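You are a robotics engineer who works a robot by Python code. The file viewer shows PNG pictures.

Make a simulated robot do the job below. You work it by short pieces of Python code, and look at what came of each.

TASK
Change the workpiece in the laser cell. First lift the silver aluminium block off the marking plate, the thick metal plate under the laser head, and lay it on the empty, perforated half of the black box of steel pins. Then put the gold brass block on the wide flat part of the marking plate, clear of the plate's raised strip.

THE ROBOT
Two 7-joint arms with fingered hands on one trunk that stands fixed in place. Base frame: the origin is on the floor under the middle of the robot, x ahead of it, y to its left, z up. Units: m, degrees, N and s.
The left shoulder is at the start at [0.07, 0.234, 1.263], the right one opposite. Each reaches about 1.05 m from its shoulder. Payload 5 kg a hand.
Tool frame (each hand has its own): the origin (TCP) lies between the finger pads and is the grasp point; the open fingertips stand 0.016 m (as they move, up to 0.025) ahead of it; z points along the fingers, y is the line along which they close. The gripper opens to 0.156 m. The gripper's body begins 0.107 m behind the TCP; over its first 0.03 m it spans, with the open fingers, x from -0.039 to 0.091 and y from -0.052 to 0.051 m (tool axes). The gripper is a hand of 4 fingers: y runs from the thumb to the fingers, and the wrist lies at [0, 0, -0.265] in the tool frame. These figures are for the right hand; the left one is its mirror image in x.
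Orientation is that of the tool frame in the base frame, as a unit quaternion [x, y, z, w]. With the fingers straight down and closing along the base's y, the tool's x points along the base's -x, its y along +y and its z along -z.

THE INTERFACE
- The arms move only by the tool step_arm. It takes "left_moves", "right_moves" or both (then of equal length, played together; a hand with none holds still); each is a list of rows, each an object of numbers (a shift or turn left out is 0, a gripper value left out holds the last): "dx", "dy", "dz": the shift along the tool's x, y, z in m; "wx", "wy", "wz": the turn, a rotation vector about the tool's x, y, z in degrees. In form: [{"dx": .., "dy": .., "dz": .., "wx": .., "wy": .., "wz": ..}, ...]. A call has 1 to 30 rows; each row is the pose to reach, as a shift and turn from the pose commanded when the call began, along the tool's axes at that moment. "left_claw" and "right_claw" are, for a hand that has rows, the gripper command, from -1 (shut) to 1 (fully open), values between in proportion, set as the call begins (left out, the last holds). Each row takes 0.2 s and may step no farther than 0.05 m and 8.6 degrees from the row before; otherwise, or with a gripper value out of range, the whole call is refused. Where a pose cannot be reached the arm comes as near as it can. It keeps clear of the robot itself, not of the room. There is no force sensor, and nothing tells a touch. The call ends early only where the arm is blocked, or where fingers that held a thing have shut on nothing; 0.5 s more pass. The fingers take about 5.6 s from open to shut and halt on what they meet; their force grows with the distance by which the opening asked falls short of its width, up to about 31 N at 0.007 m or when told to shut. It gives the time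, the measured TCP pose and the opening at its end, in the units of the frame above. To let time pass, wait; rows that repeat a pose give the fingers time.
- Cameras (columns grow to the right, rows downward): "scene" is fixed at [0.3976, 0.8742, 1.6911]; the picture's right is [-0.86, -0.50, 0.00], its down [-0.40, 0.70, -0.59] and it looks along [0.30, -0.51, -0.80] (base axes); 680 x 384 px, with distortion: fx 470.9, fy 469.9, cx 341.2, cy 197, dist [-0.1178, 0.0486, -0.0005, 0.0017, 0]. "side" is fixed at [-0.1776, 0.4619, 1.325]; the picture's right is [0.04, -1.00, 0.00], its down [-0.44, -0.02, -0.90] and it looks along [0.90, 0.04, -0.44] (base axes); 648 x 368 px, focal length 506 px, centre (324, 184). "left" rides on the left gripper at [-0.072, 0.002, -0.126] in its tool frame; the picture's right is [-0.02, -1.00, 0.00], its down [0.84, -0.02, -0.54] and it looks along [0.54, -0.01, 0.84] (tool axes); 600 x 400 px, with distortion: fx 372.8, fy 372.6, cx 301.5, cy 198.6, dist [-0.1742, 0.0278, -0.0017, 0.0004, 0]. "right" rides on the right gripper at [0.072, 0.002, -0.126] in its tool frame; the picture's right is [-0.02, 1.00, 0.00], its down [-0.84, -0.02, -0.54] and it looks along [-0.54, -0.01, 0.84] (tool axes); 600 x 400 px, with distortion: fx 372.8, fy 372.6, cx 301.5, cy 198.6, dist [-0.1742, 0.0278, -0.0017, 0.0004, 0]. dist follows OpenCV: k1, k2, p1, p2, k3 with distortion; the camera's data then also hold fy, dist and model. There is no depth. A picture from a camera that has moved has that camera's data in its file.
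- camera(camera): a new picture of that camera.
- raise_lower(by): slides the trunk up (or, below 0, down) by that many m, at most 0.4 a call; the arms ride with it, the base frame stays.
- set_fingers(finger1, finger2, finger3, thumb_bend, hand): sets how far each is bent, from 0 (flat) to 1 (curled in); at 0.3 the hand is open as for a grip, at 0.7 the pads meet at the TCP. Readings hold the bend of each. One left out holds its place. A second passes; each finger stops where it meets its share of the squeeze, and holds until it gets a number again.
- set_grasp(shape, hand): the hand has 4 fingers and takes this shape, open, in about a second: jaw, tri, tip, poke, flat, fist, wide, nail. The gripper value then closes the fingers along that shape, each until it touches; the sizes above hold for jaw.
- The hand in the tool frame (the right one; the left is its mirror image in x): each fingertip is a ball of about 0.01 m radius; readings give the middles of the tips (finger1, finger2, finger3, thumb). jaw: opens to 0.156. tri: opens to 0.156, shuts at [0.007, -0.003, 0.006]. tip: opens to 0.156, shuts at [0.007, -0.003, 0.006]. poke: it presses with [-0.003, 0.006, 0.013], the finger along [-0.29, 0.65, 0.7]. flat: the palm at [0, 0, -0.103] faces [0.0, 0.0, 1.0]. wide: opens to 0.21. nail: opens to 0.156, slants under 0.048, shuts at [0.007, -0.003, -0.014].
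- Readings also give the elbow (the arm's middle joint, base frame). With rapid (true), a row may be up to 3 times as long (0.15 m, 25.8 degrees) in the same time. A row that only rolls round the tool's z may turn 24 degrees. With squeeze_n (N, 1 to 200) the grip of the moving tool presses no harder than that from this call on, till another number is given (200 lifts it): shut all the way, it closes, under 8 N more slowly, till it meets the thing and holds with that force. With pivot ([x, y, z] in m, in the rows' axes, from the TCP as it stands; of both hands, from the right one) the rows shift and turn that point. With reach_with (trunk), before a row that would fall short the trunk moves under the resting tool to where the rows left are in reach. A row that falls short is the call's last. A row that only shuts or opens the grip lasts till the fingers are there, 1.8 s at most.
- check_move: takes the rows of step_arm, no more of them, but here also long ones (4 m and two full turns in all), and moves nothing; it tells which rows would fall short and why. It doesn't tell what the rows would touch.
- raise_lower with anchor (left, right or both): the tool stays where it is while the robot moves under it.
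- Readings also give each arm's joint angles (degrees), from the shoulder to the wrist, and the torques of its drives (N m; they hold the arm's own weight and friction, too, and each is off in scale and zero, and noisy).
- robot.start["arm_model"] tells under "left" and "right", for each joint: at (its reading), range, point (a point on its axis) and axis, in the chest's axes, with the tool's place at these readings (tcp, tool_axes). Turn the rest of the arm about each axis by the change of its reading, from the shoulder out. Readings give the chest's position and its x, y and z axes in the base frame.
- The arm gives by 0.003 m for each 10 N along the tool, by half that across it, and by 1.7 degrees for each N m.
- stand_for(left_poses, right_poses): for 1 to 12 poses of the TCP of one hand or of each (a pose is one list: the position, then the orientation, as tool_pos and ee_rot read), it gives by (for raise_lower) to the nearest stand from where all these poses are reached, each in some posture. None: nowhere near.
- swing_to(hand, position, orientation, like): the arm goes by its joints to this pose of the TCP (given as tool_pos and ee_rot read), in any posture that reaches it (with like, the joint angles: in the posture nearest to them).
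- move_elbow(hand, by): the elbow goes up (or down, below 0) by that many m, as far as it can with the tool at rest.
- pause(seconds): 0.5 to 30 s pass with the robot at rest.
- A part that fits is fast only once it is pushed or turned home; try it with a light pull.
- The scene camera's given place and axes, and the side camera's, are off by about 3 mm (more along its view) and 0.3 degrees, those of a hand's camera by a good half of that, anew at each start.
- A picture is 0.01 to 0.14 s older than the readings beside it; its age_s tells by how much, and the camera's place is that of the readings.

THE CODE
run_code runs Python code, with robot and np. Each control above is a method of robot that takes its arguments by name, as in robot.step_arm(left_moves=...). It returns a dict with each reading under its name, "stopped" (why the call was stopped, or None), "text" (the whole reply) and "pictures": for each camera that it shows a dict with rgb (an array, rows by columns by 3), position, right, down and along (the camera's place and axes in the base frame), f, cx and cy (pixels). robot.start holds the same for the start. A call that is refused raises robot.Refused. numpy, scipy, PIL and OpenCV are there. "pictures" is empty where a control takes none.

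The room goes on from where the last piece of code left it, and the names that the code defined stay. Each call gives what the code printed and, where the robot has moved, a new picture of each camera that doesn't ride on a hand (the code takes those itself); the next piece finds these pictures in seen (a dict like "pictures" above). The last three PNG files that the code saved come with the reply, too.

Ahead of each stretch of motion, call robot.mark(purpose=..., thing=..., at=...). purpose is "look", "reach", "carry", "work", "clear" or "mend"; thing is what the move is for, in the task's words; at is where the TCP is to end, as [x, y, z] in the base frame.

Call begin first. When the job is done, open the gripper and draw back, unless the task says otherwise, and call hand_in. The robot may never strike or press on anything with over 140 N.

Request:
begin()

```text
The code runs in /workdir/runs/start0.
clock: 0.0
left_tool_pos: [0.4817, 0.5614, 1.14]
left_ee_rot: [0.0, 1.0, 0.0, 0.0]
left_width: 0.1559
left_shape: jaw
left_bend: [0.3, 0.3, 0.3, 0.3]
left_fingertips: [[-0.0215, 0.0873, 0.0057], [0.0221, 0.0879, 0.0063], [0.0219, -0.0878, 0.0053], [-0.0224, -0.0884, 0.0061]]
left_joint angles: [32.5, 100.9, -22.1, 92.0, -80.3, 100.3, -92.2]
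left_joint torques: [16.46, 22.01, 17.47, -3.97, 0.96, 0.03, -0.02]
left_elbow: [0.067, 0.5801, 1.3237]
right_tool_pos: [0.5331, 0.0375, 1.1543]
right_ee_rot: [-0.001, 1.0, -0.001, 0.001]
right_width: 0.1558
right_shape: jaw
right_bend: [0.3, 0.3, 0.3, 0.3]
right_fingertips: [[0.0225, 0.0868, 0.0058], [-0.0226, 0.0874, 0.006], [-0.0219, -0.0863, 0.0058], [0.0215, -0.0872, 0.006]]
right_joint angles: [83.4, 21.8, -63.0, 108.9, 92.0, -115.2, -3.9]
right_joint torques: [26.03, -0.46, 12.84, -0.89, -1.05, -0.36, -0.41]
right_elbow: [0.4036, -0.3377, 1.2383]
trunk travel left (down, up): [-0.648, 0.292]
chest position: [-0.0003, -0.0001, 1.2627]
chest axes: [[1.0, 0.0004, -0.0001], [-0.0004, 1.0, -0.0002], [0.0001, 0.0002, 1.0]]
at 0 s; pictures: scene, side
```

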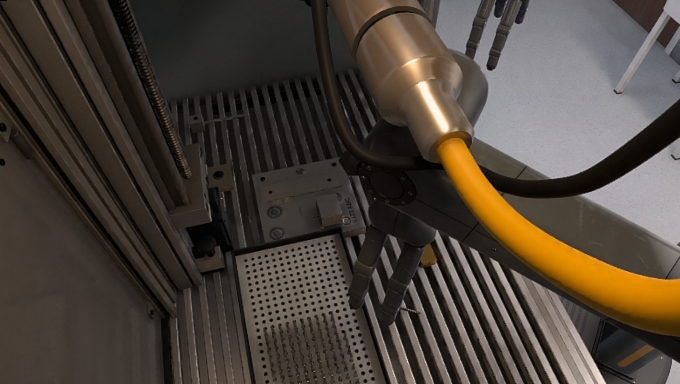

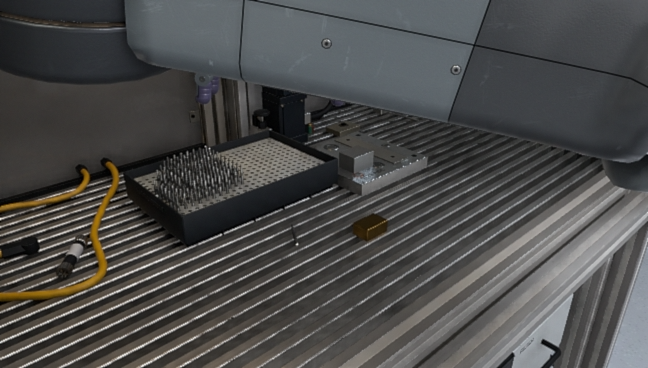

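```python
from PIL import Image
import cv2
print(robot.start.keys())
print(robot.start["arm_model"])
P={}
for c in ["scene","side","left","right"]:
    r=robot.camera(camera=c)
    p=r["pictures"][c]; P[c]=p
    print(c,{k:v for k,v in p.items() if k!='rgb'})
def save(p,name,s=2,crop=None,g=1.0):
    a=p['rgb'] if isinstance(p,dict) else p
    if crop: a=a[crop[1]:crop[3],crop[0]:crop[2]]
    a=(255*(a/255.)**g).astype(np.uint8)
    Image.fromarray(a).resize((a.shape[1]*s,a.shape[0]*s),Image.BICUBIC).save(name)
save(P['left'],'l.png',2,g=.7);save(P['right'],'r.png',2,g=.7);save(P['scene'],'s.png',2,g=.7)
```

```text
dict_keys(['stopped', 'text', 'clock', 'left_tool_pos', 'left_ee_rot', 'left_width', 'left_shape', 'left_bend', 'left_fingertips', 'left_joint angles', 'left_joint torques', 'left_elbow', 'right_tool_pos', 'right_ee_rot', 'right_width', 'right_shape', 'right_bend', 'right_fingertips', 'right_joint angles', 'right_joint torques', 'right_elbow', 'trunk travel left (down, up)', 'chest position', 'chest axes', 'pictures', 'arm_model'])
{'left': {'at': [32.45, 100.87, -22.12, 91.96, -80.33, 100.34, -92.17], 'range': [[-66.0, 170.0], [-23.0, 147.0], [-147.0, 147.0], [2.0, 144.0], [-164.0, 164.0], [-115.0, 115.0], [-172.0, 172.0]], 'point': [[0.0698, 0.1567, 0.0001], [0.0698, 0.2333, 0.0001], [0.0592, 0.3368, 0.0169], [0.0665, 0.5807, 0.0622], [0.1972, 0.6181, 0.0919], [0.4822, 0.561, 0.1435], [0.4822, 0.561, 0.0885]], 'axis': [[0.0, -1.0, -0.0002], [0.8438, -0.0001, 0.5367], [0.1012, -0.982, -0.1593], [0.1705, 0.1748, -0.9697], [-0.983, -0.0372, -0.1796], [-0.0379, 0.9993, 0.0004], [-0.0001, -0.0004, 1.0]], 'slides': [False, False, False, False, False, False, False], 'tcp': [0.4823, 0.5611, -0.1211], 'tool_axes': [[-1.0, -0.0001, -0.0001], [-0.0001, 1.0, 0.0004],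 [0.0001, 0.0004, -1.0]]}, 'right': {'at': [83.41, 21.83, -62.98, 108.93, 91.99, -115.17, -3.9], 'range': [[-66.0, 170.0], [-23.0, 147.0], [-147.0, 147.0], [2.0, 144.0], [-164.0, 164.0], [-115.0, 115.0], [-172.0, 172.0]], 'point': [[0.0698, -0.1573, 0.0001], [0.0698, -0.2339, 0.0], [0.167, -0.2731, -0.0112], [0.4064, -0.3374, -0.0238], [0.4474, -0.2181, 0.0348], [0.5327, 0.0367, 0.1573], [0.5328, 0.0367, 0.1023]], 'axis': [[0.0, -1.0, -0.0002], [-0.1147, 0.0002, -0.9934], [0.9222, -0.3719, -0.1065], [-0.0657, -0.4219, 0.9043], [0.0614, 0.9028, 0.4257], [0.9976, -0.0687, 0.0019], [0.0019, 0.0003, -1.0]], 'slides': [False, False, False, False, False, False, False], 'tcp': [0.5332, 0.0368, -0.1073], 'tool_axes': [[-1.0, 0.0008, -0.0019], [0.0008, 1.0, 0.0003], [0.0019, 0.0003, -1.0]]}}
scene {'position': array([0.3976, 0.8742, 1.6911]), 'right': array([-0.8646, -0.5025,  0.    ]), 'down': array([-0.4041,  0.6954, -0.5942]), 'along': array([ 0.2986, -0.5138, -0.8043]), 'f': 470.9, 'cx': 341.2, 'cy': 197.0, 'fy': 469.9, 'dist': array([-0.1178,  0.0486, -0.0005,  0.0017,  0.    ]), 'model': 'radial', 'age_s': 0.093}
side {'position': array([-0.1776,  0.4619,  1.325 ]), 'right': array([ 0.0448, -0.999 ,  0.    ]), 'down': array([-0.4394, -0.0197, -0.8981]), 'along': array([ 0.8972,  0.0402, -0.4398]), 'f': 505.5, 'cx': 324.0, 'cy': 184.0, 'age_s': 0.041}
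left {'position': array([0.5536, 0.5636, 1.2664]), 'right': array([ 2.410e-02, -9.997e-01, -6.000e-04]), 'down': array([-0.8381, -0.0205,  0.5452]), 'along': array([-0.545 , -0.0126, -0.8384]), 'f': 372.8, 'cx': 301.5, 'cy': 198.6, 'fy': 372.6, 'dist': array([-0.1742,  0.0278, -0.0017,  0.0004,  0.    ]), 'model': 'radial', 'age_s': 0.041}
right {'position': array([0.4625, 0.0398, 1.2806]), 'right': array([ 2.620e-02,  9.997e-01, -9.000e-04]), 'down': array([ 0.8363, -0.0215,  0.5479]), 'along': array([ 0.5476, -0.0151, -0.8365]), 'f': 372.8, 'cx': 301.5, 'cy': 198.6, 'fy': 372.6, 'dist': array([-0.1742,  0.0278, -0.0017,  0.0004,  0.    ]), 'model': 'radial', 'age_s': 0.044}
at 0 s; pictures: l.png, r.png, s.png
```

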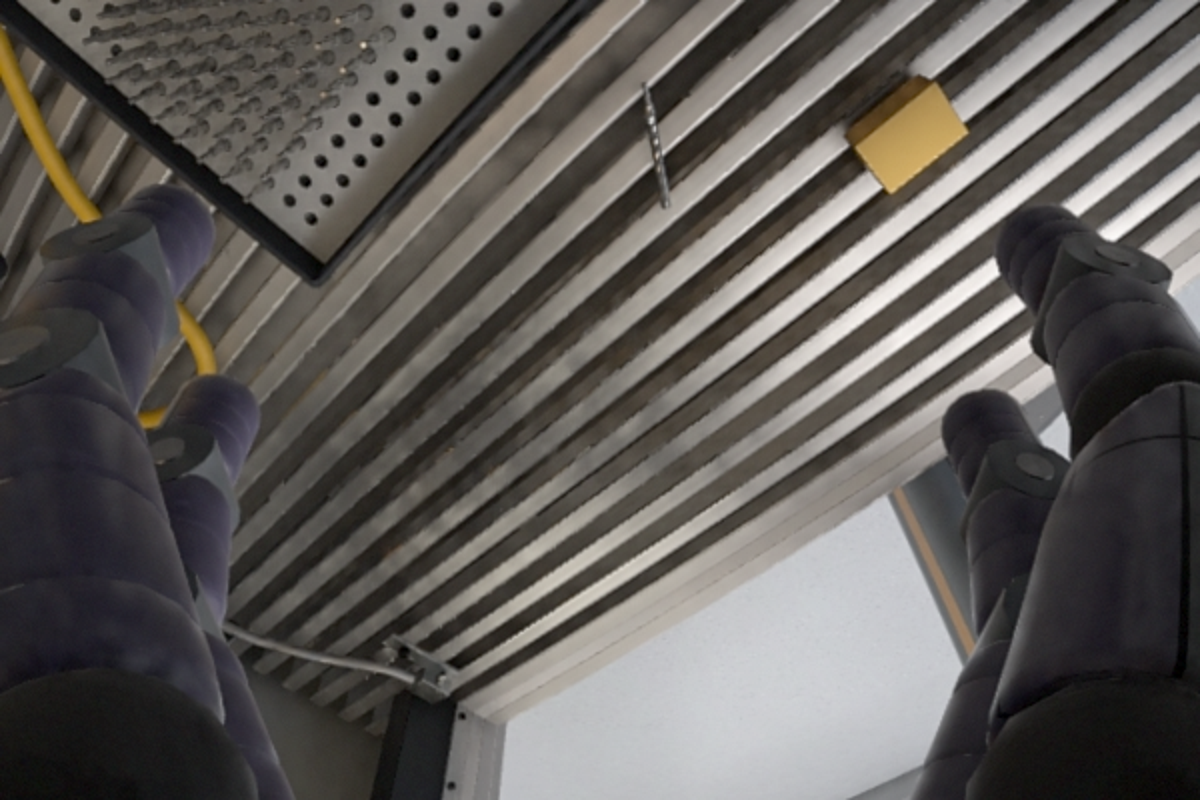

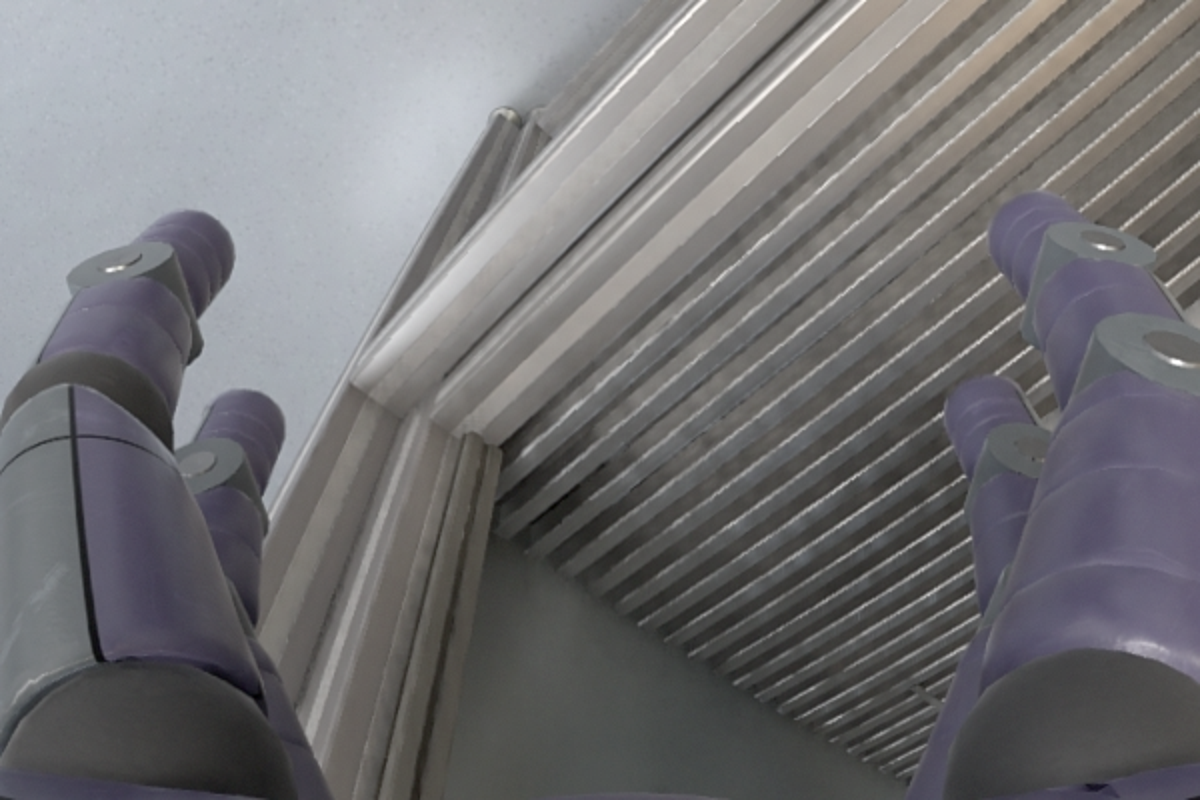

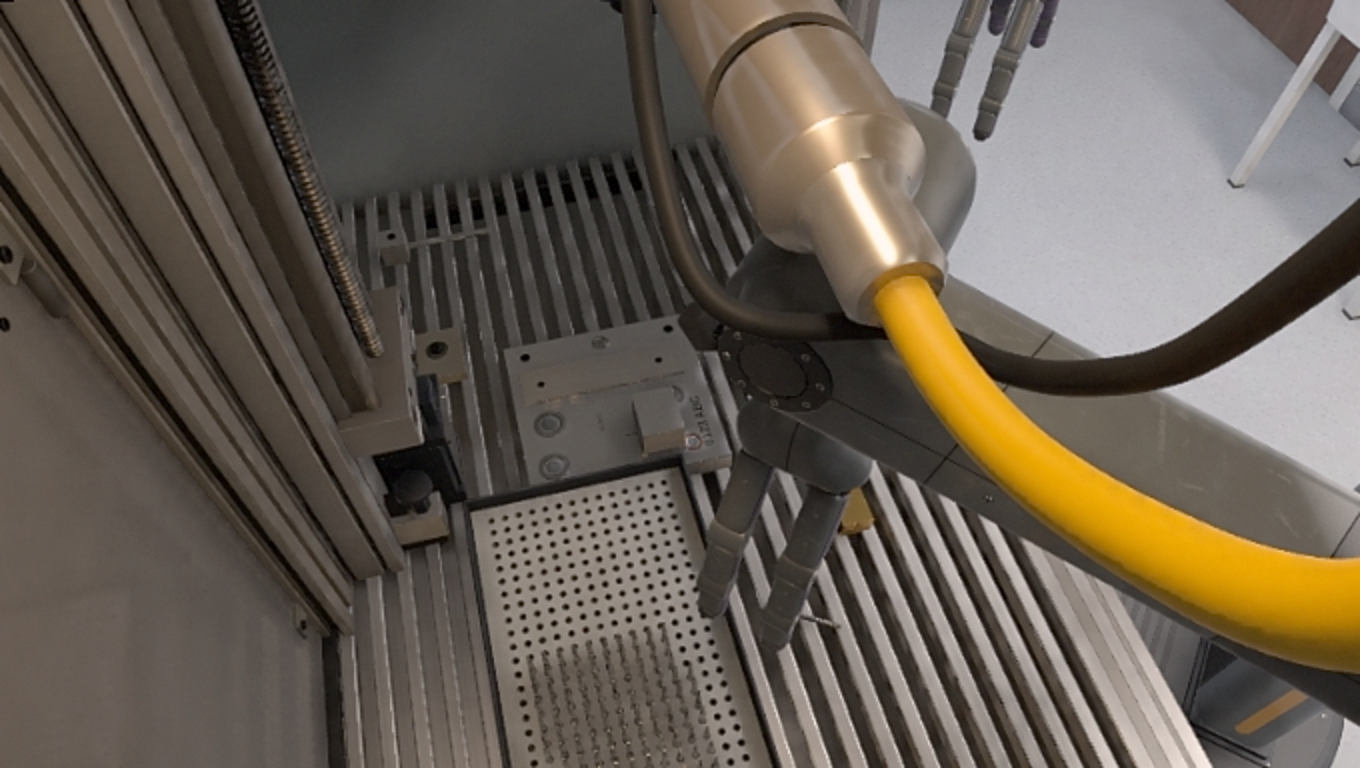

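```python
from scipy.spatial.transform import Rotation as Rot, Slerp
def KD(p):
    K=np.array([[p['f'],0,p['cx']],[0,p.get('fy',p['f']),p['cy']],[0,0,1.]])
    return K,np.array(p.get('dist',np.zeros(5)),float)
def Rm(p): return np.array([p['right'],p['down'],p['along']],float)
def ray(p,u,v):
    K,D=KD(p)
    x=cv2.undistortPointsIter(np.array([[[u,v]]],float),K,D,None,None,(3,100,1e-9))[0,0]
    d=Rm(p).T@np.array([x[0],x[1],1]); return np.array(p['position'],float),d/np.linalg.norm(d)
def proj(p,X):
    K,D=KD(p); X=np.atleast_2d(np.array(X,float))
    Xc=(X-p['position'])@Rm(p).T
    return cv2.projectPoints(Xc,np.zeros(3),np.zeros(3),K,D)[0][:,0]
def onz(p,u,v,z):
    o,d=ray(p,u,v); return o+d*(z-o[2])/d[2]
def tri(*obs):
    A=np.zeros((3,3));b=np.zeros(3);rs=[]
    for p,u,v in obs:
        o,d=ray(p,u,v);M=np.eye(3)-np.outer(d,d);A+=M;b+=M@o;rs.append((o,M))
    X=np.linalg.solve(A,b); return X,[round(float(np.linalg.norm(M@(X-o))),4) for o,M in rs]
np.set_printoptions(precision=4,suppress=True)
def avg(c,n=6):
    ps=[robot.camera(camera=c)['pictures'][c] for i in range(n)]
    p=dict(ps[-1]); p['rgb']=np.mean([q['rgb'] for q in ps],axis=0); return p
for c in ['scene','side','left']: P[c]=avg(c)
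save(P['scene'],'a.png',8,(240,145,390,260),g=.7)
save(P['side'],'b.png',8,(295,120,445,250),g=.7)
save(P['side'],'c.png',2,g=.6)
```

```text
at 0 s; pictures: a.png, b.png, c.png
```

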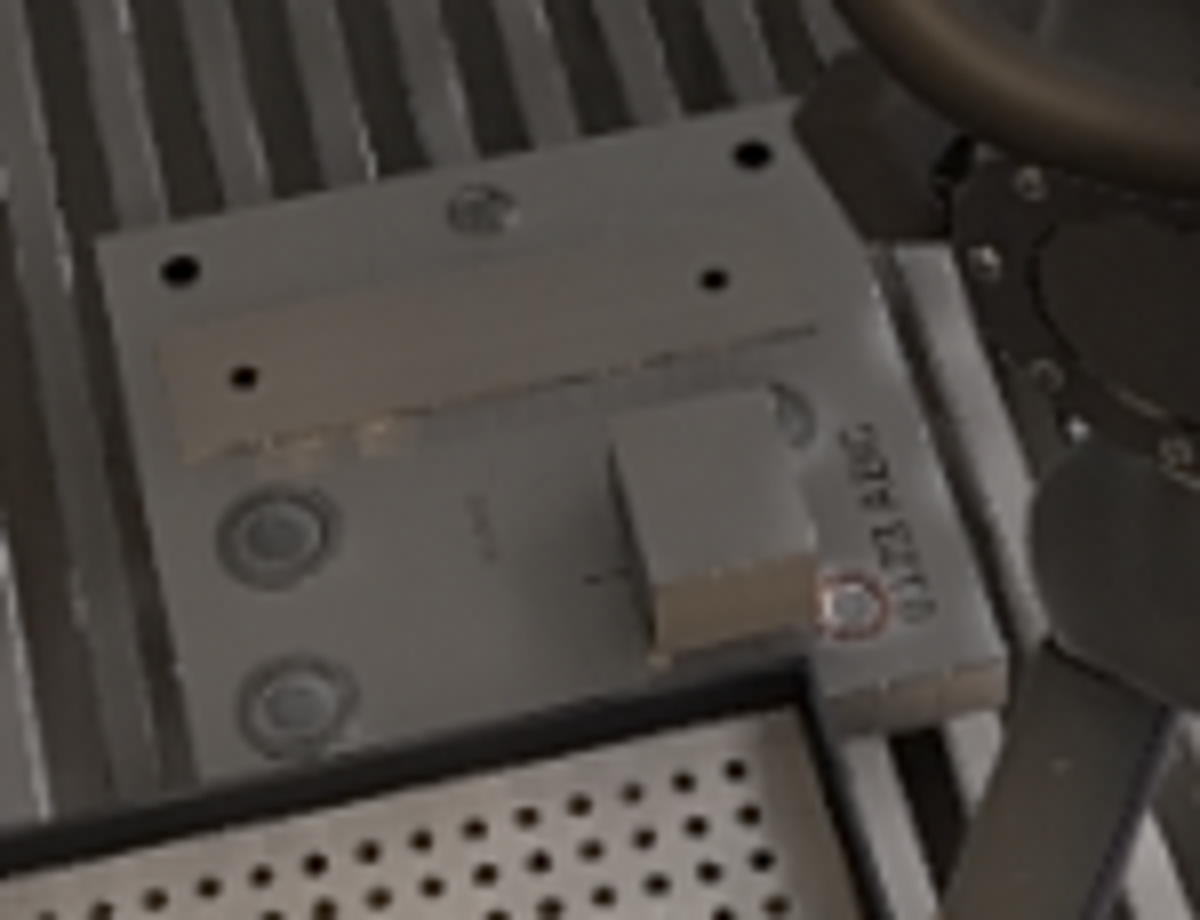

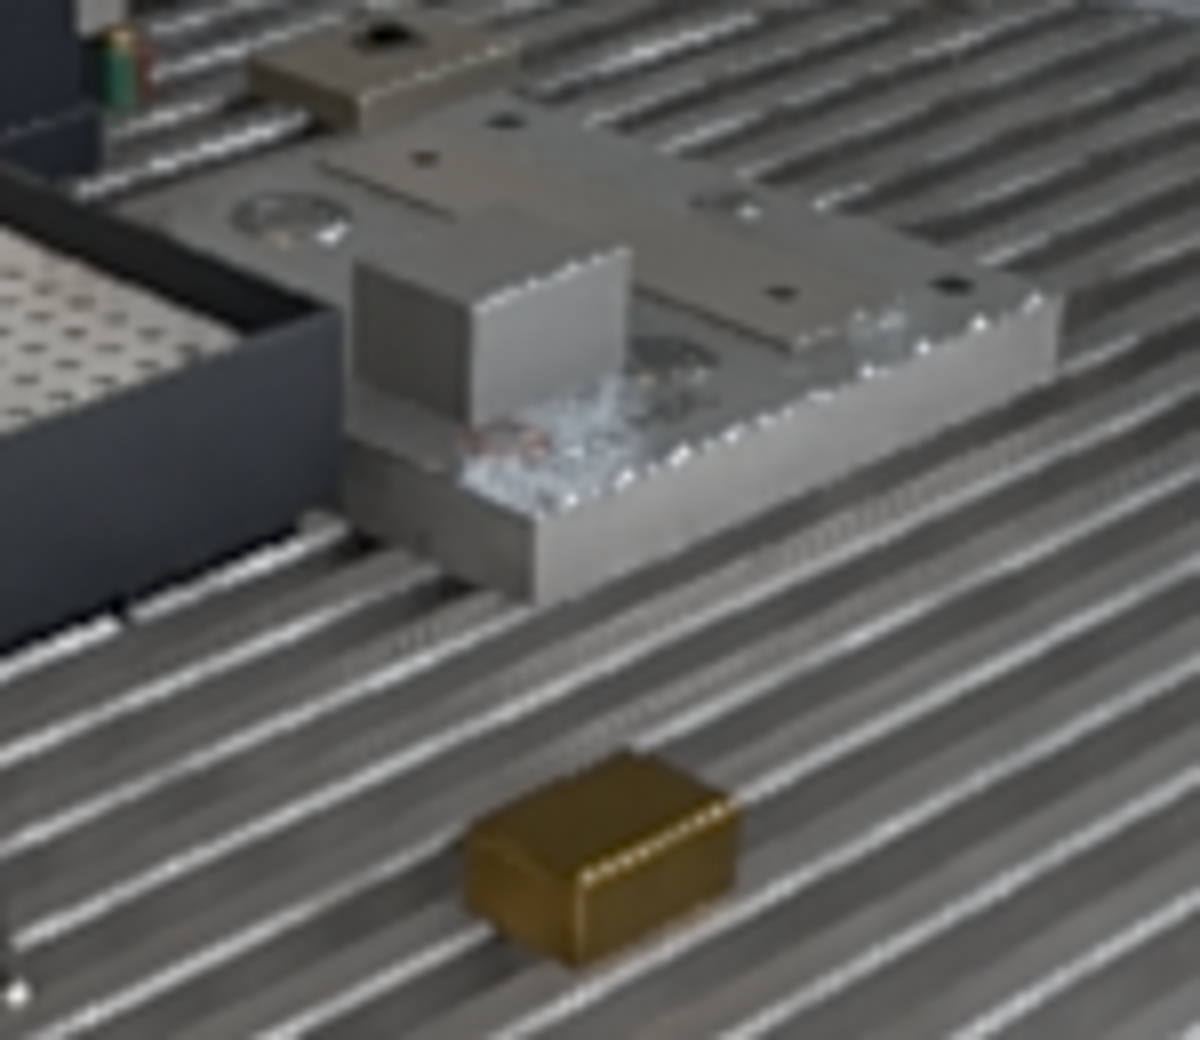

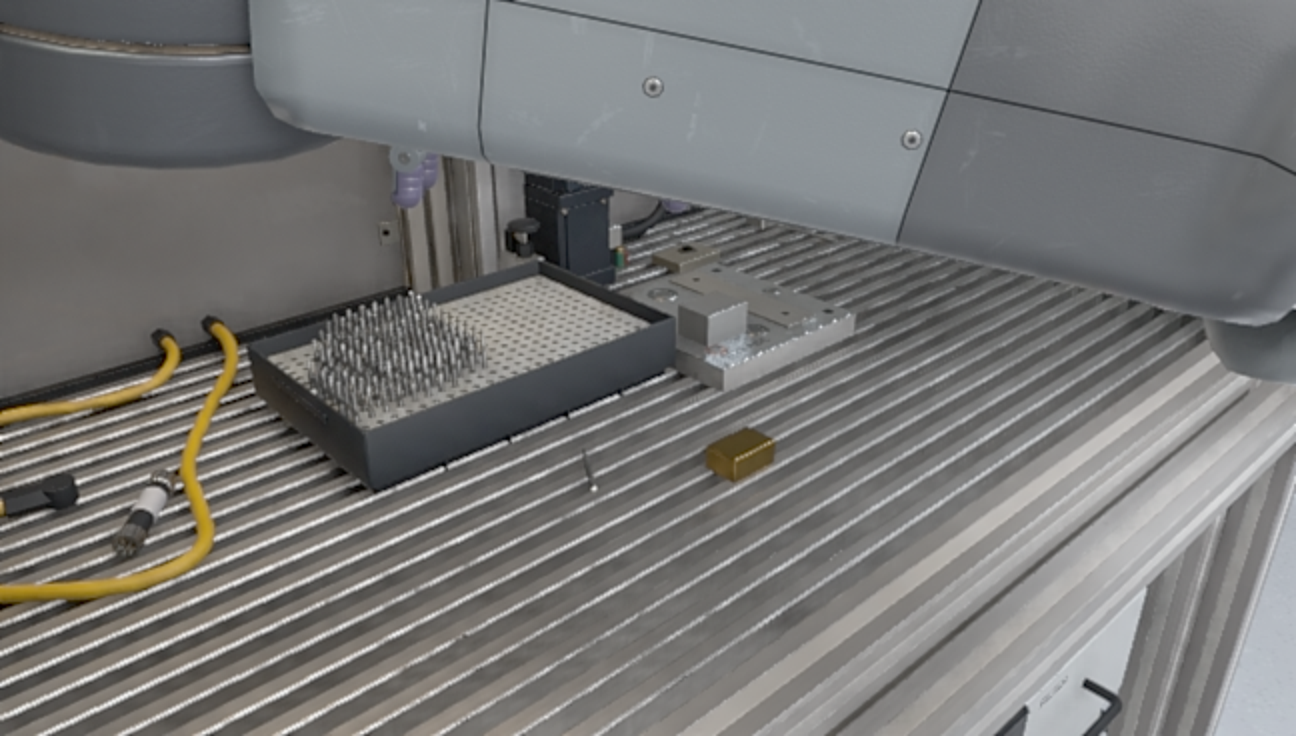

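```python
S=lambda u,v:(P['scene'],240+(u+.5)/8-.5,145+(v+.5)/8-.5)
D=lambda u,v:(P['side'],295+(u+.5)/8-.5,120+(v+.5)/8-.5)
S2=lambda u,v:(P['scene'],(u+.5)/2-.5,(v+.5)/2-.5)
D2=lambda u,v:(P['side'],(u+.5)/2-.5,(v+.5)/2-.5)
L2=lambda u,v:(P['left'],(u+.5)/2-.5,(v+.5)/2-.5)
for n,o in dict(h1=(S(180,270),D(507,121)),h2=(S(752,155),D(954,285)),s1=(S(244,377),D(425,158)),s2=(S(713,279),D(780,292)),
 pc=(S(1002,655),D(537,515)),pcb=(S(1000,705),D(537,600)),
 al1=(S(652,585),D(355,260)),al2=(S(815,552),D(472,305)),al3=(S(772,388),D(630,250)),al4=(S(610,420),D(510,205)),al1b=(S(655,655),D(355,377)),
 red=(S(850,605),D(503,440)),
 box1=(S(806,660),D(337,312)),box2=(S2(467,503),D2(537,262)),box3=(L2(318,282),D2(366,433)),
 br1=(L2(891,194),D(580,880)),br2=(L2(969,132),D(738,800)),br3=(L2(935,81),D(625,750)),br4=(L2(853,146),D(468,830)),
 drill=(L2(667,207),D2(594,489),S2(838,627))).items():
    print(n,*tri(*o))
save(P['left'],'a.png',8,(400,20,510,120),g=.7)
save(P['scene'],'b.png',4,(220,220,460,384),g=.7)
```

```text
h1 [0.8388 0.436  0.9446] [0.0012, 0.0012]
h2 [0.7322 0.3295 0.9441] [0.0011, 0.0011]
s1 [0.803  0.4577 0.9476] [0.0011, 0.0011]
s2 [0.7181 0.3726 0.9476] [0.0009, 0.0009]
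pc [0.6022 0.433  0.9436] [0.001, 0.001]
pcb [0.6017 0.4329 0.923 ] [0.0017, 0.0017]
al1 [0.673  0.4737 0.9726] [0.001, 0.001]
al2 [0.6448 0.4475 0.9739] [0.0011, 0.0011]
al3 [0.6775 0.4115 0.9741] [0.0013, 0.0013]
al4 [0.7063 0.4383 0.9731] [0.0014, 0.0014]
al1b [0.6733 0.4736 0.9431] [0.0014, 0.0014]
red [0.64   0.4394 0.9439] [0.0006, 0.0006]
box1 [0.6302 0.4768 0.9781] [0.0009, 0.0009]
box2 [0.7665 0.6154 0.9776] [0.0002, 0.0002]
box3 [0.422  0.6844 0.977 ] [0.0002, 0.0002]
br1 [0.4564 0.4287 0.9412] [0.0013, 0.0013]
br2 [0.4875 0.3977 0.9408] [0.001, 0.001]
br3 [0.5081 0.4181 0.9395] [0.001, 0.001]
br4 [0.4768 0.4494 0.9391] [0.0018, 0.0018]
drill [0.4405 0.5309 0.9231] [0.0011, 0.0017, 0.0019]
at 0 s; pictures: a.png, b.png
```

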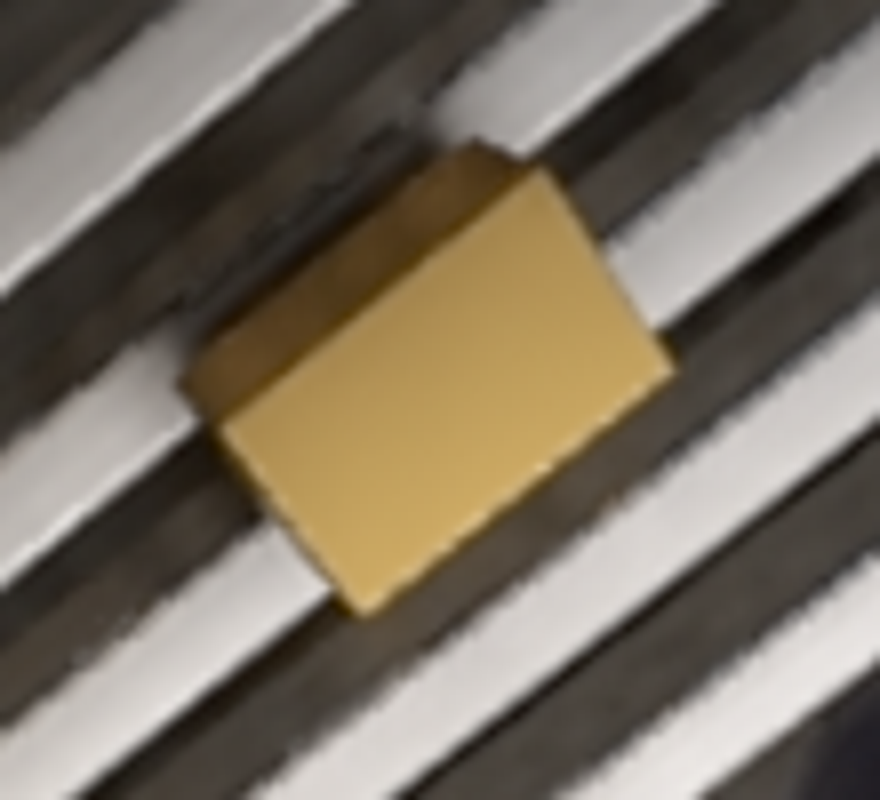

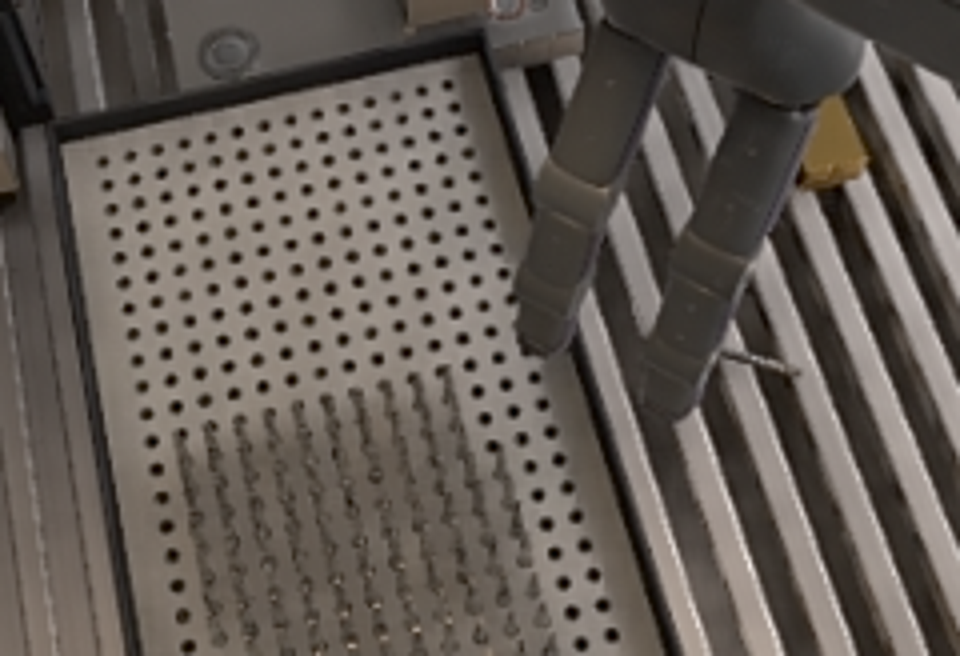

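```python
from PIL import ImageDraw
def overlay(p,pts,name,s=2,g=.6,lab=None):
    a=(255*(p['rgb']/255.)**g).astype(np.uint8)
    im=Image.fromarray(a).resize((a.shape[1]*s,a.shape[0]*s),Image.BICUBIC);d=ImageDraw.Draw(im)
    for i,(u,v) in enumerate(proj(p,pts)):
        u=(u+.5)*s-.5;v=(v+.5)*s-.5
        d.ellipse([u-2,v-2,u+2,v+2],fill='red')
        if lab: d.text((u+4,v-5),lab[i],fill='yellow')
    im.save(name)
pts=[[x,y,z] for x,y in [(0.675,0.443),(0.735,0.435),(0.482,0.561)] for z in np.arange(0.95,1.5,.05)]
overlay(P['scene'],pts,'a.png',lab=['%.2f'%q[2] for q in pts])
overlay(P['side'],pts,'b.png',lab=['%.2f'%q[2] for q in pts])
save(P['scene'],'c.png',8,(260,0,400,70),g=.5)
S4=lambda u,v:(P['scene'],220+(u+.5)/4-.5,220+(v+.5)/4-.5)
print(tri(S4(62,146),D2(537,277)))
print(tri(L2(311,218),S4(612,636)))
for z in (0.96,0.965,0.97):
    print(z,[onz(*S4(*q),z) for q in [(103,161),(448,85),(180,436),(443,372)]], onz(*L2(311,218),z))
```

```text
(array([0.7655, 0.6161, 0.9621]), [0.0002, 0.0002])
(array([0.452 , 0.6841, 0.9751]), [0.0018, 0.0018])
0.96 [array([0.746 , 0.6122, 0.96  ]), array([0.6343, 0.5013, 0.96  ]), array([0.6429, 0.6987, 0.96  ]), array([0.5655, 0.6209, 0.96  ])] [0.4451 0.6894 0.96  ]
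0.965 [array([0.7436, 0.614 , 0.965 ]), array([0.6327, 0.5039, 0.965 ]), array([0.6413, 0.6999, 0.965 ]), array([0.5643, 0.6226, 0.965 ])] [0.4469 0.6874 0.965 ]
0.97 [array([0.7413, 0.6158, 0.97  ]), array([0.6311, 0.5064, 0.97  ]), array([0.6396, 0.7011, 0.97  ]), array([0.5632, 0.6244, 0.97  ])] [0.4486 0.6853 0.97  ]
at 0 s; pictures: a.png, b.png, c.png
```

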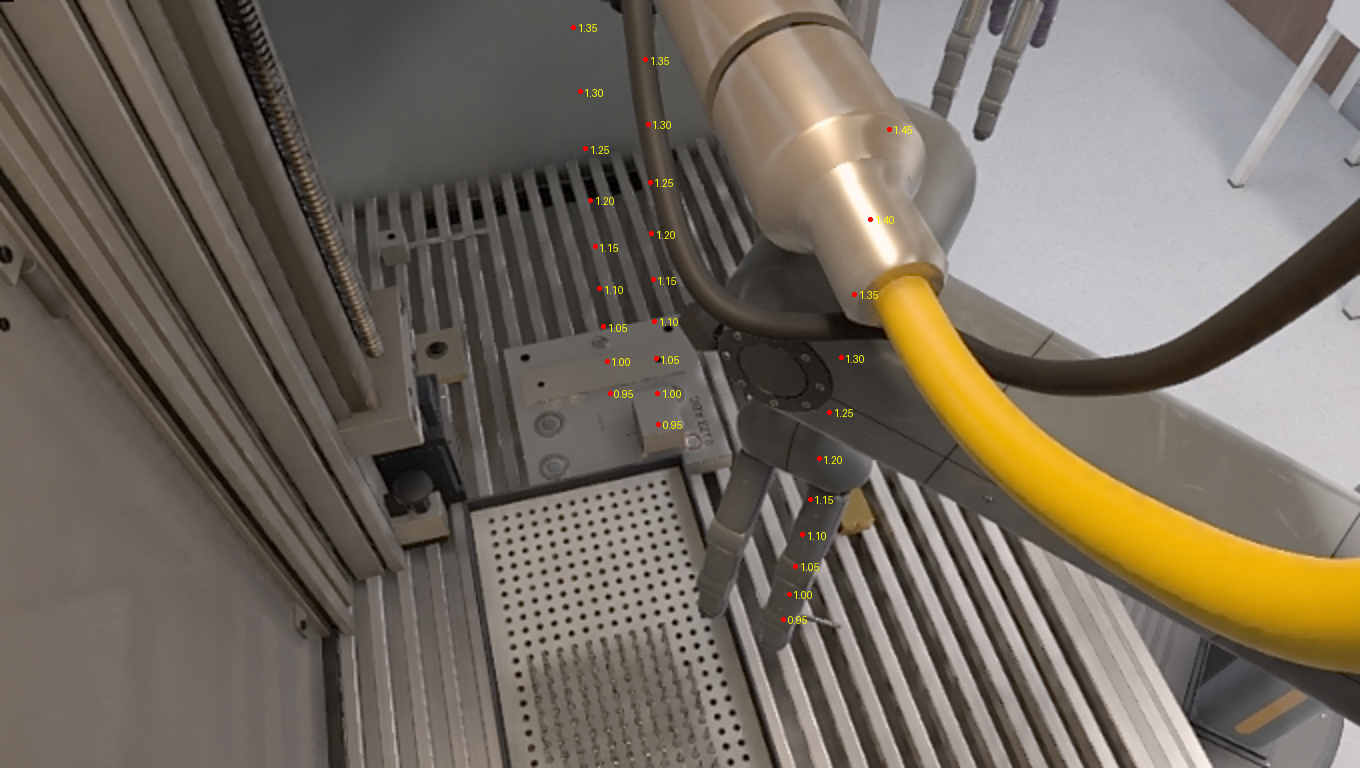

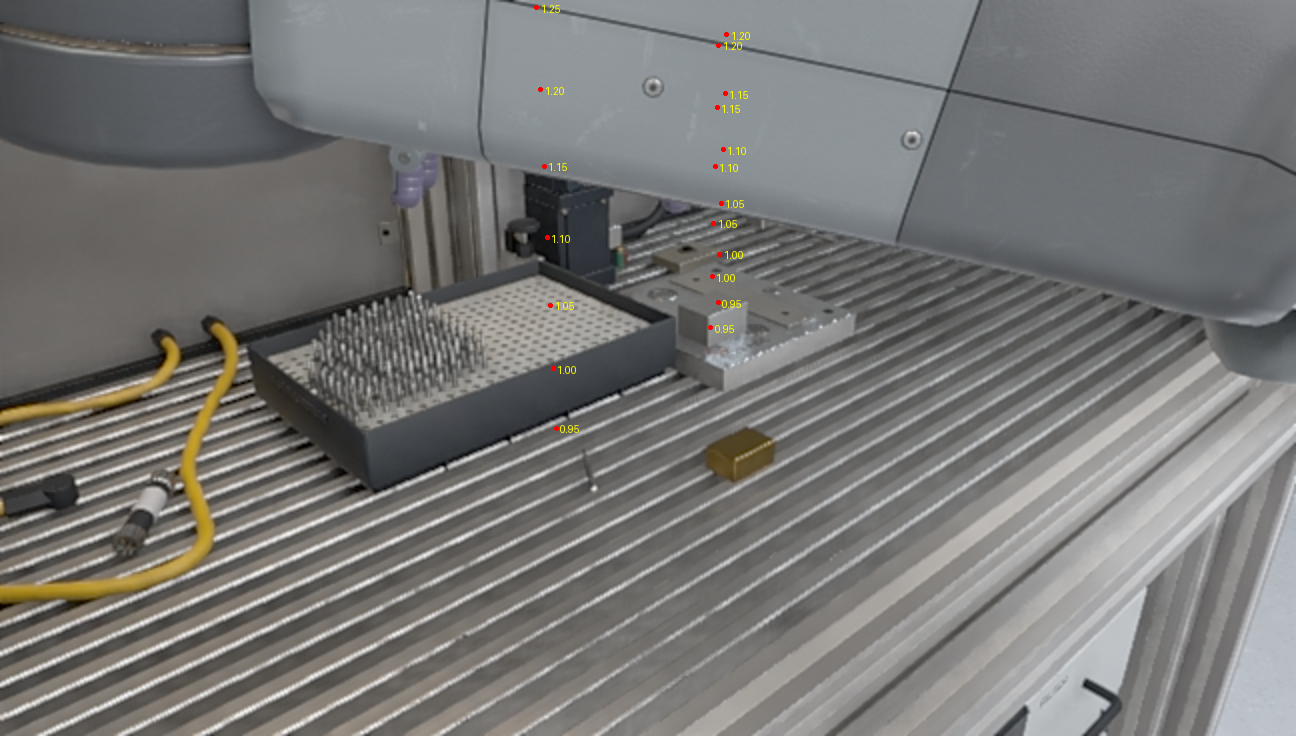

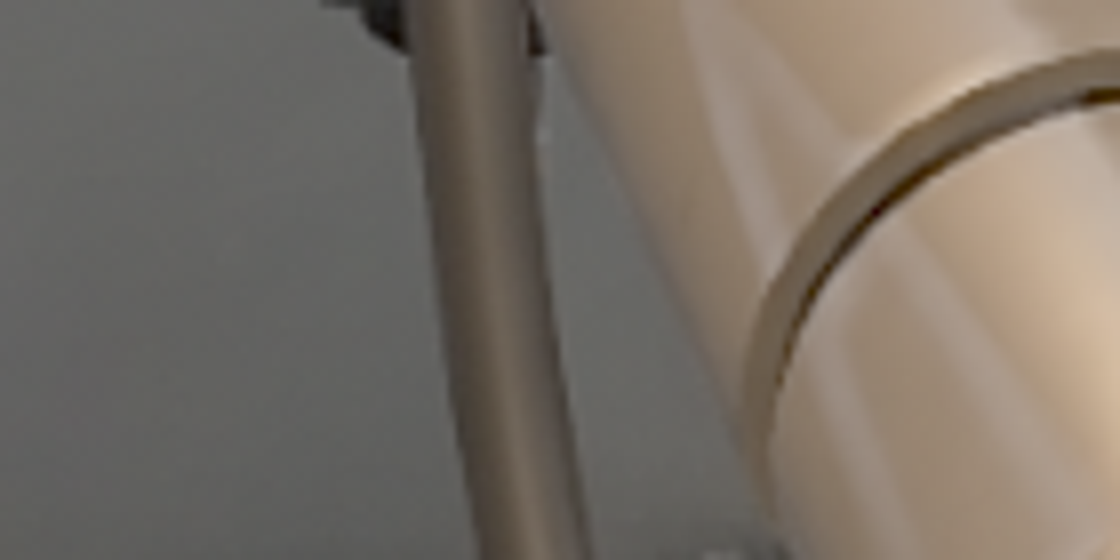

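```python
from scipy.interpolate import PchipInterpolator
R0=Rot.from_quat([0,1,0,0])
def ori(yaw): return Rot.from_euler('z',yaw,degrees=True)*R0
cmd={'p':np.array([0.4817,0.5614,1.14]),'yaw':0.0}
def rows_of(ps,yaws):
    Rc=ori(cmd['yaw']);out=[]
    for p,y in zip(ps,yaws):
        d=Rc.inv().apply(np.array(p)-cmd['p']);w=(Rc.inv()*ori(y)).as_rotvec(degrees=True)
        out.append(dict(zip(['dx','dy','dz','wx','wy','wz'],map(float,[*d,*w]))))
    return out
def bez(ctrl,n,yaw=None,ease=True):
    from math import comb
    C=np.array([cmd['p']]+[np.array(c,float) for c in ctrl]);m=len(C)-1
    t=np.linspace(0,1,400)
    B=sum(np.outer(comb(m,k)*t**k*(1-t)**(m-k),C[k]) for k in range(m+1))
    s=np.r_[0,np.cumsum(np.linalg.norm(np.diff(B,axis=0),axis=1))];s/=max(s[-1],1e-9)
    u=np.arange(1,n+1)/n
    if ease: u=0.25*u+0.75*(1-np.cos(np.pi*u))/2
    ps=np.array([np.interp(u,s,B[:,k]) for k in range(3)]).T
    y1=cmd['yaw'] if yaw is None else yaw
    return ps,cmd['yaw']+(y1-cmd['yaw'])*u
def show(r):
    for k in ['stopped','clock','left_tool_pos','left_ee_rot','left_width','left_bend','left_fingertips','left_joint angles','left_joint torques','left_elbow','chest position']: print(k,r.get(k))
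def go(ps,yaws,**kw):
    r=robot.step_arm(left_moves=rows_of(ps,yaws),**kw)
    cmd['p']=np.array(ps[-1]);cmd['yaw']=float(yaws[-1]);show(r);print('cmd',cmd);return r
al=np.array([[0.673,0.4737],[0.6448,0.4475],[0.6775,0.4115],[0.7063,0.4383]])
print(al.mean(0),[np.degrees(np.arctan2(*(al[(i+1)%4]-al[i])[::-1])) for i in range(4)])
ps,ys=bez([[0.53,0.51,1.03],[0.60,0.47,1.025],[0.6754,0.4428,1.02]],14,yaw=-47)
print(ps)
print(robot.check_move(left_moves=rows_of(ps,ys))['text'])
W=[[0.6754,0.4428,1.02],[0.6754,0.4428,0.965],[0.6754,0.4428,1.02],[0.65,0.6,1.02],[0.65,0.6,0.985],[0.65,0.6,1.04],[0.482,0.4235,1.02],[0.482,0.4235,0.945],[0.482,0.4235,1.0],[0.7,0.46,1.0],[0.7,0.46,0.965]]
print(robot.check_move(left_moves=rows_of(W,[-46]*len(W)))['text'])
```

```text
[0.6754 0.4427] [np.float64(-137.10551418885603), np.float64(-47.75008517491248), np.float64(42.939888976276876), np.float64(133.24914581345718)]
[[0.4845 0.5585 1.1338]
 [0.4895 0.5534 1.1236]
 [0.4968 0.5463 1.11  ]
 [0.507  0.5372 1.0941]
 [0.5203 0.5261 1.0772]
 [0.5369 0.5136 1.0609]
 [0.5566 0.5004 1.0469]
 [0.5783 0.4872 1.0363]
 [0.6007 0.4751 1.0293]
 [0.6221 0.4646 1.0251]
 [0.6412 0.4562 1.0227]
 [0.6569 0.4498 1.0213]
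 [0.6685 0.4453 1.0205]
 [0.6754 0.4428 1.02  ]]
every row is in reach
left fingertips at the last pose, as now bent (base frame): [[0.756, 0.487, 1.015], [0.725, 0.519, 1.015], [0.597, 0.399, 1.015], [0.627, 0.367, 1.015]]
every row is in reach
left fingertips at the last pose, as now bent (base frame): [[0.779, 0.505, 0.96], [0.749, 0.537, 0.96], [0.622, 0.415, 0.96], [0.653, 0.383, 0.96]]
at 0 s; pictures: scene, side
```

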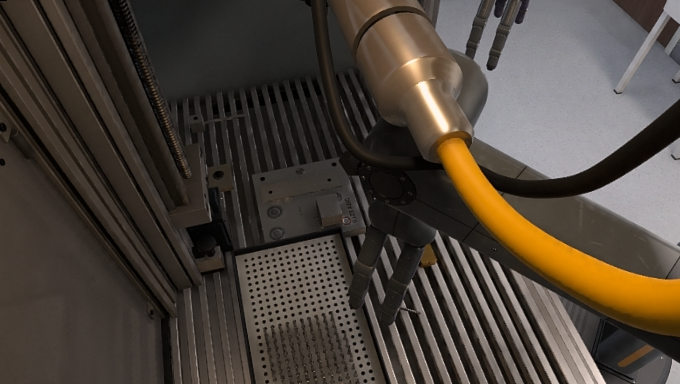

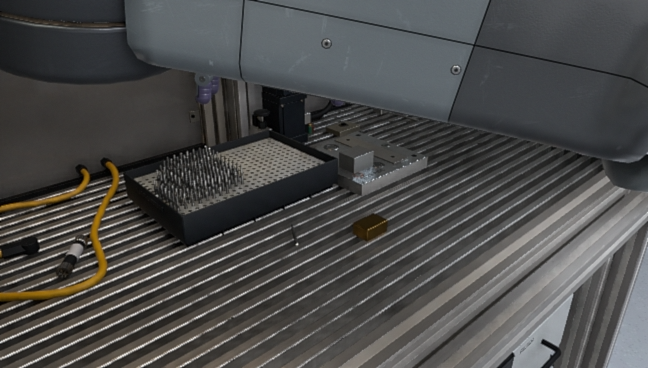

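```python
robot.mark(purpose="reach",thing="silver aluminium block",at=[0.6754,0.4428,1.02])
r=go(ps,ys,left_claw=-0.1)
L1=avg('left')
alc=[[*q,z] for q in al for z in (0.974,0.944)]
overlay(L1,alc,'a.png',g=.7)
```

```text
stopped None
clock 3.2
left_tool_pos [0.6759, 0.4429, 1.0205]
left_ee_rot [0.397, 0.918, 0.0, -0.001]
left_width 0.0699
left_bend [0.52, 0.52, 0.52, 0.52]
left_fingertips [[-0.0218, 0.0436, 0.0061], [0.0222, 0.0443, 0.0063], [0.0221, -0.044, 0.0064], [-0.0223, -0.0442, 0.0065]]
left_joint angles [58.6, 54.0, -36.5, 70.5, -117.2, 108.0, -133.2]
left_joint torques [33.74, 10.96, 14.9, 7.01, 0.98, 0.06, 0.02]
left_elbow [0.2746, 0.5045, 1.1689]
chest position [-0.0002, -0.0003, 1.2625]
cmd {'p': array([0.6754, 0.4428, 1.02  ]), 'yaw': -47.0}
at 3 s; pictures: scene, side, a.png
```

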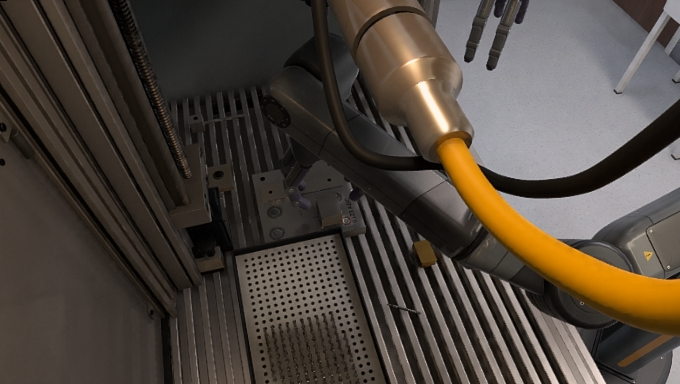

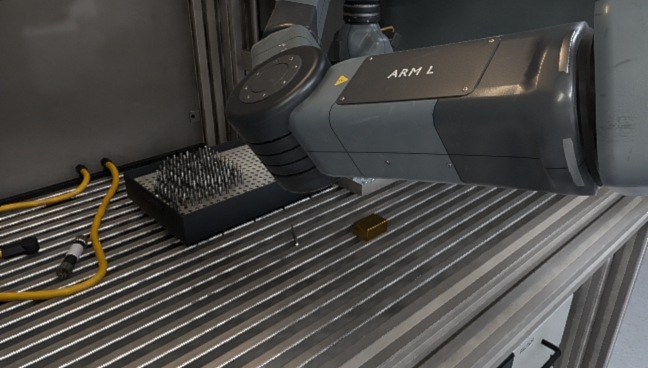

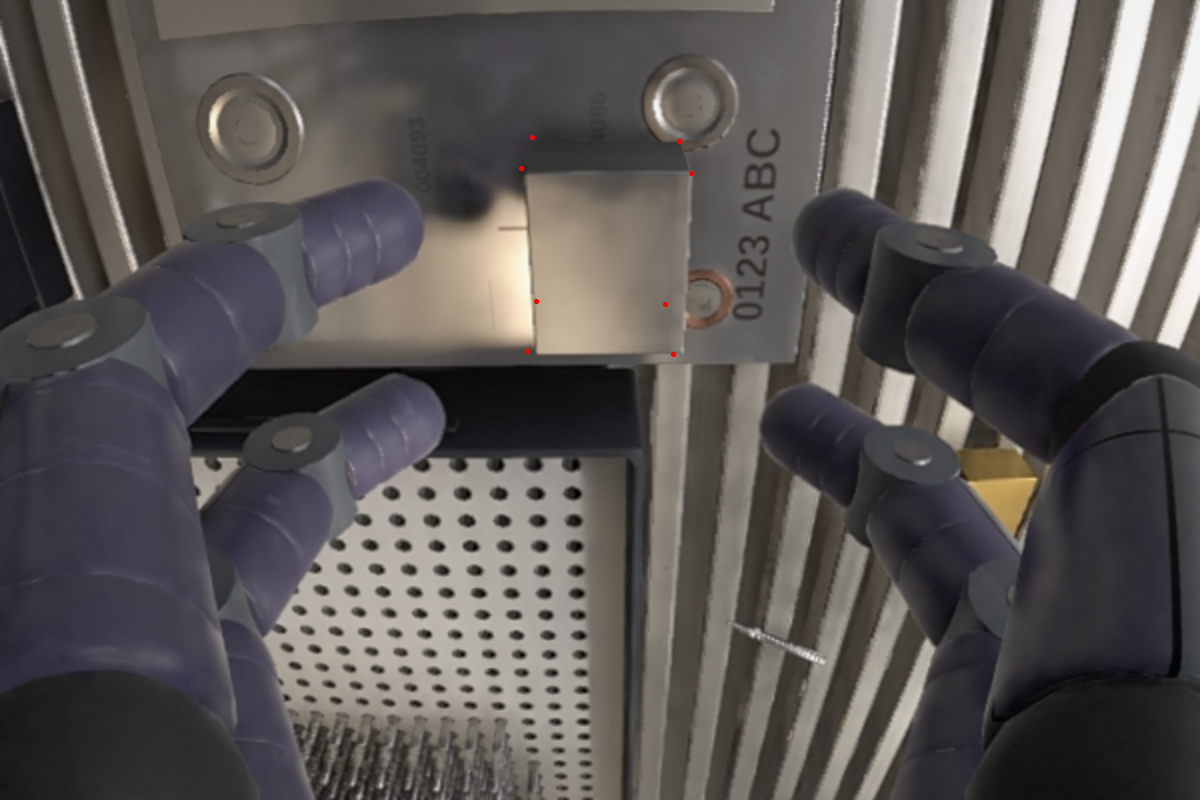

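```python
H=lambda p,u,v:(p,(u+.5)/2-.5,(v+.5)/2-.5)
ab=lambda X:np.array([(X[0]-X[1])/2**.5,(X[0]+X[1])/2**.5,X[2]])
xy=lambda a,b,z:np.array([(a+b)/2**.5,(b-a)/2**.5,z])
cs=[(537,354),(682,353),(691,172),(526,172)]
c=np.array([onz(*H(L1,*q),0.974) for q in cs]);print(c,c.mean(0),[ab(q) for q in c])
print([ (np.degrees(np.arctan2(*(c[(i+1)%4]-c[i])[1::-1])),np.linalg.norm(c[(i+1)%4]-c[i])) for i in range(4)])
for q,o in zip(cs,[(S(652,585),D(355,260)),(S(815,552),D(472,305)),(S(772,388),D(630,250)),(S(610,420),D(510,205))]): print(tri(H(L1,*q),*o))
print('red',tri(H(L1,705,299),S(850,605),D(503,440)))
print('ring',tri(H(L1,251,128),S(277,535),D(292,218)))
print('strip',ab(onz(*H(L1,160,40),0.947)),ab(onz(*H(L1,773,12),0.947)))
print('rings',ab(onz(*H(L1,251,128),0.944)),ab(onz(*H(L1,690,102),0.944)),ab(onz(*H(L1,705,299),0.944)),ab(onz(*S(297,707),0.944)))
print('plate edge',ab(onz(*H(L1,795,361),0.944)),ab(onz(*H(L1,300,367),0.944)),ab(onz(*S(97,240),0.944)))
print('tips',[proj(L1,np.array(r['left_tool_pos'])+Rot.from_quat(r['left_ee_rot']).apply(t))*2 for t in r['left_fingertips']])
save(L1,'a.png',5,(150,200,370,400),g=.7)
save(P['side'],'b.png',8,(220,125,345,195),g=.7)
```

```text
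[[0.6706 0.4725 0.974 ]
 [0.6435 0.4455 0.974 ]
 [0.6778 0.4113 0.974 ]
 [0.705  0.4381 0.974 ]] [0.6742 0.4418 0.974 ] [array([0.14  , 0.8083, 0.974 ]), array([0.14 , 0.77 , 0.974]), array([0.1884, 0.7701, 0.974 ]), array([0.1887, 0.8083, 0.974 ])]
[(np.float64(-134.97920532288515), np.float64(0.03827661674781235)), (np.float64(-44.96865751726244), np.float64(0.04841092986792739)), (np.float64(44.562934508293544), np.float64(0.038251162921140454)), (np.float64(134.999903547685), np.float64(0.04871660048109385))]
(array([0.6715, 0.4735, 0.9734]), [0.0013, 0.0018, 0.0008])
(array([0.6442, 0.4468, 0.9739]), [0.0015, 0.0018, 0.0009])
(array([0.6777, 0.4114, 0.974 ]), [0.0001, 0.0014, 0.0013])
(array([0.7055, 0.4384, 0.9736]), [0.0006, 0.0015, 0.0014])
red (array([0.6389, 0.4389, 0.9444]), [0.0015, 0.0015, 0.0003])
ring (array([0.768 , 0.4906, 0.944 ]), [0.0025, 0.0023, 0.0011])
strip [0.222  0.9073 0.947 ] [0.222  0.7482 0.947 ]
rings [0.1957 0.8873 0.944 ] [0.1987 0.7677 0.944 ] [0.1414 0.7606 0.944 ] [0.1465 0.8963 0.944 ]
plate edge [0.1198 0.7306 0.944 ] [0.119  0.8891 0.944 ] [0.2992 0.9212 0.944 ]
tips [array([[370.6234, 240.8881]]), array([[395.7032, 430.725 ]]), array([[798.0813, 437.9878]]), array([[836.0447, 247.7361]])]
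at 3 s; pictures: a.png, b.png
```

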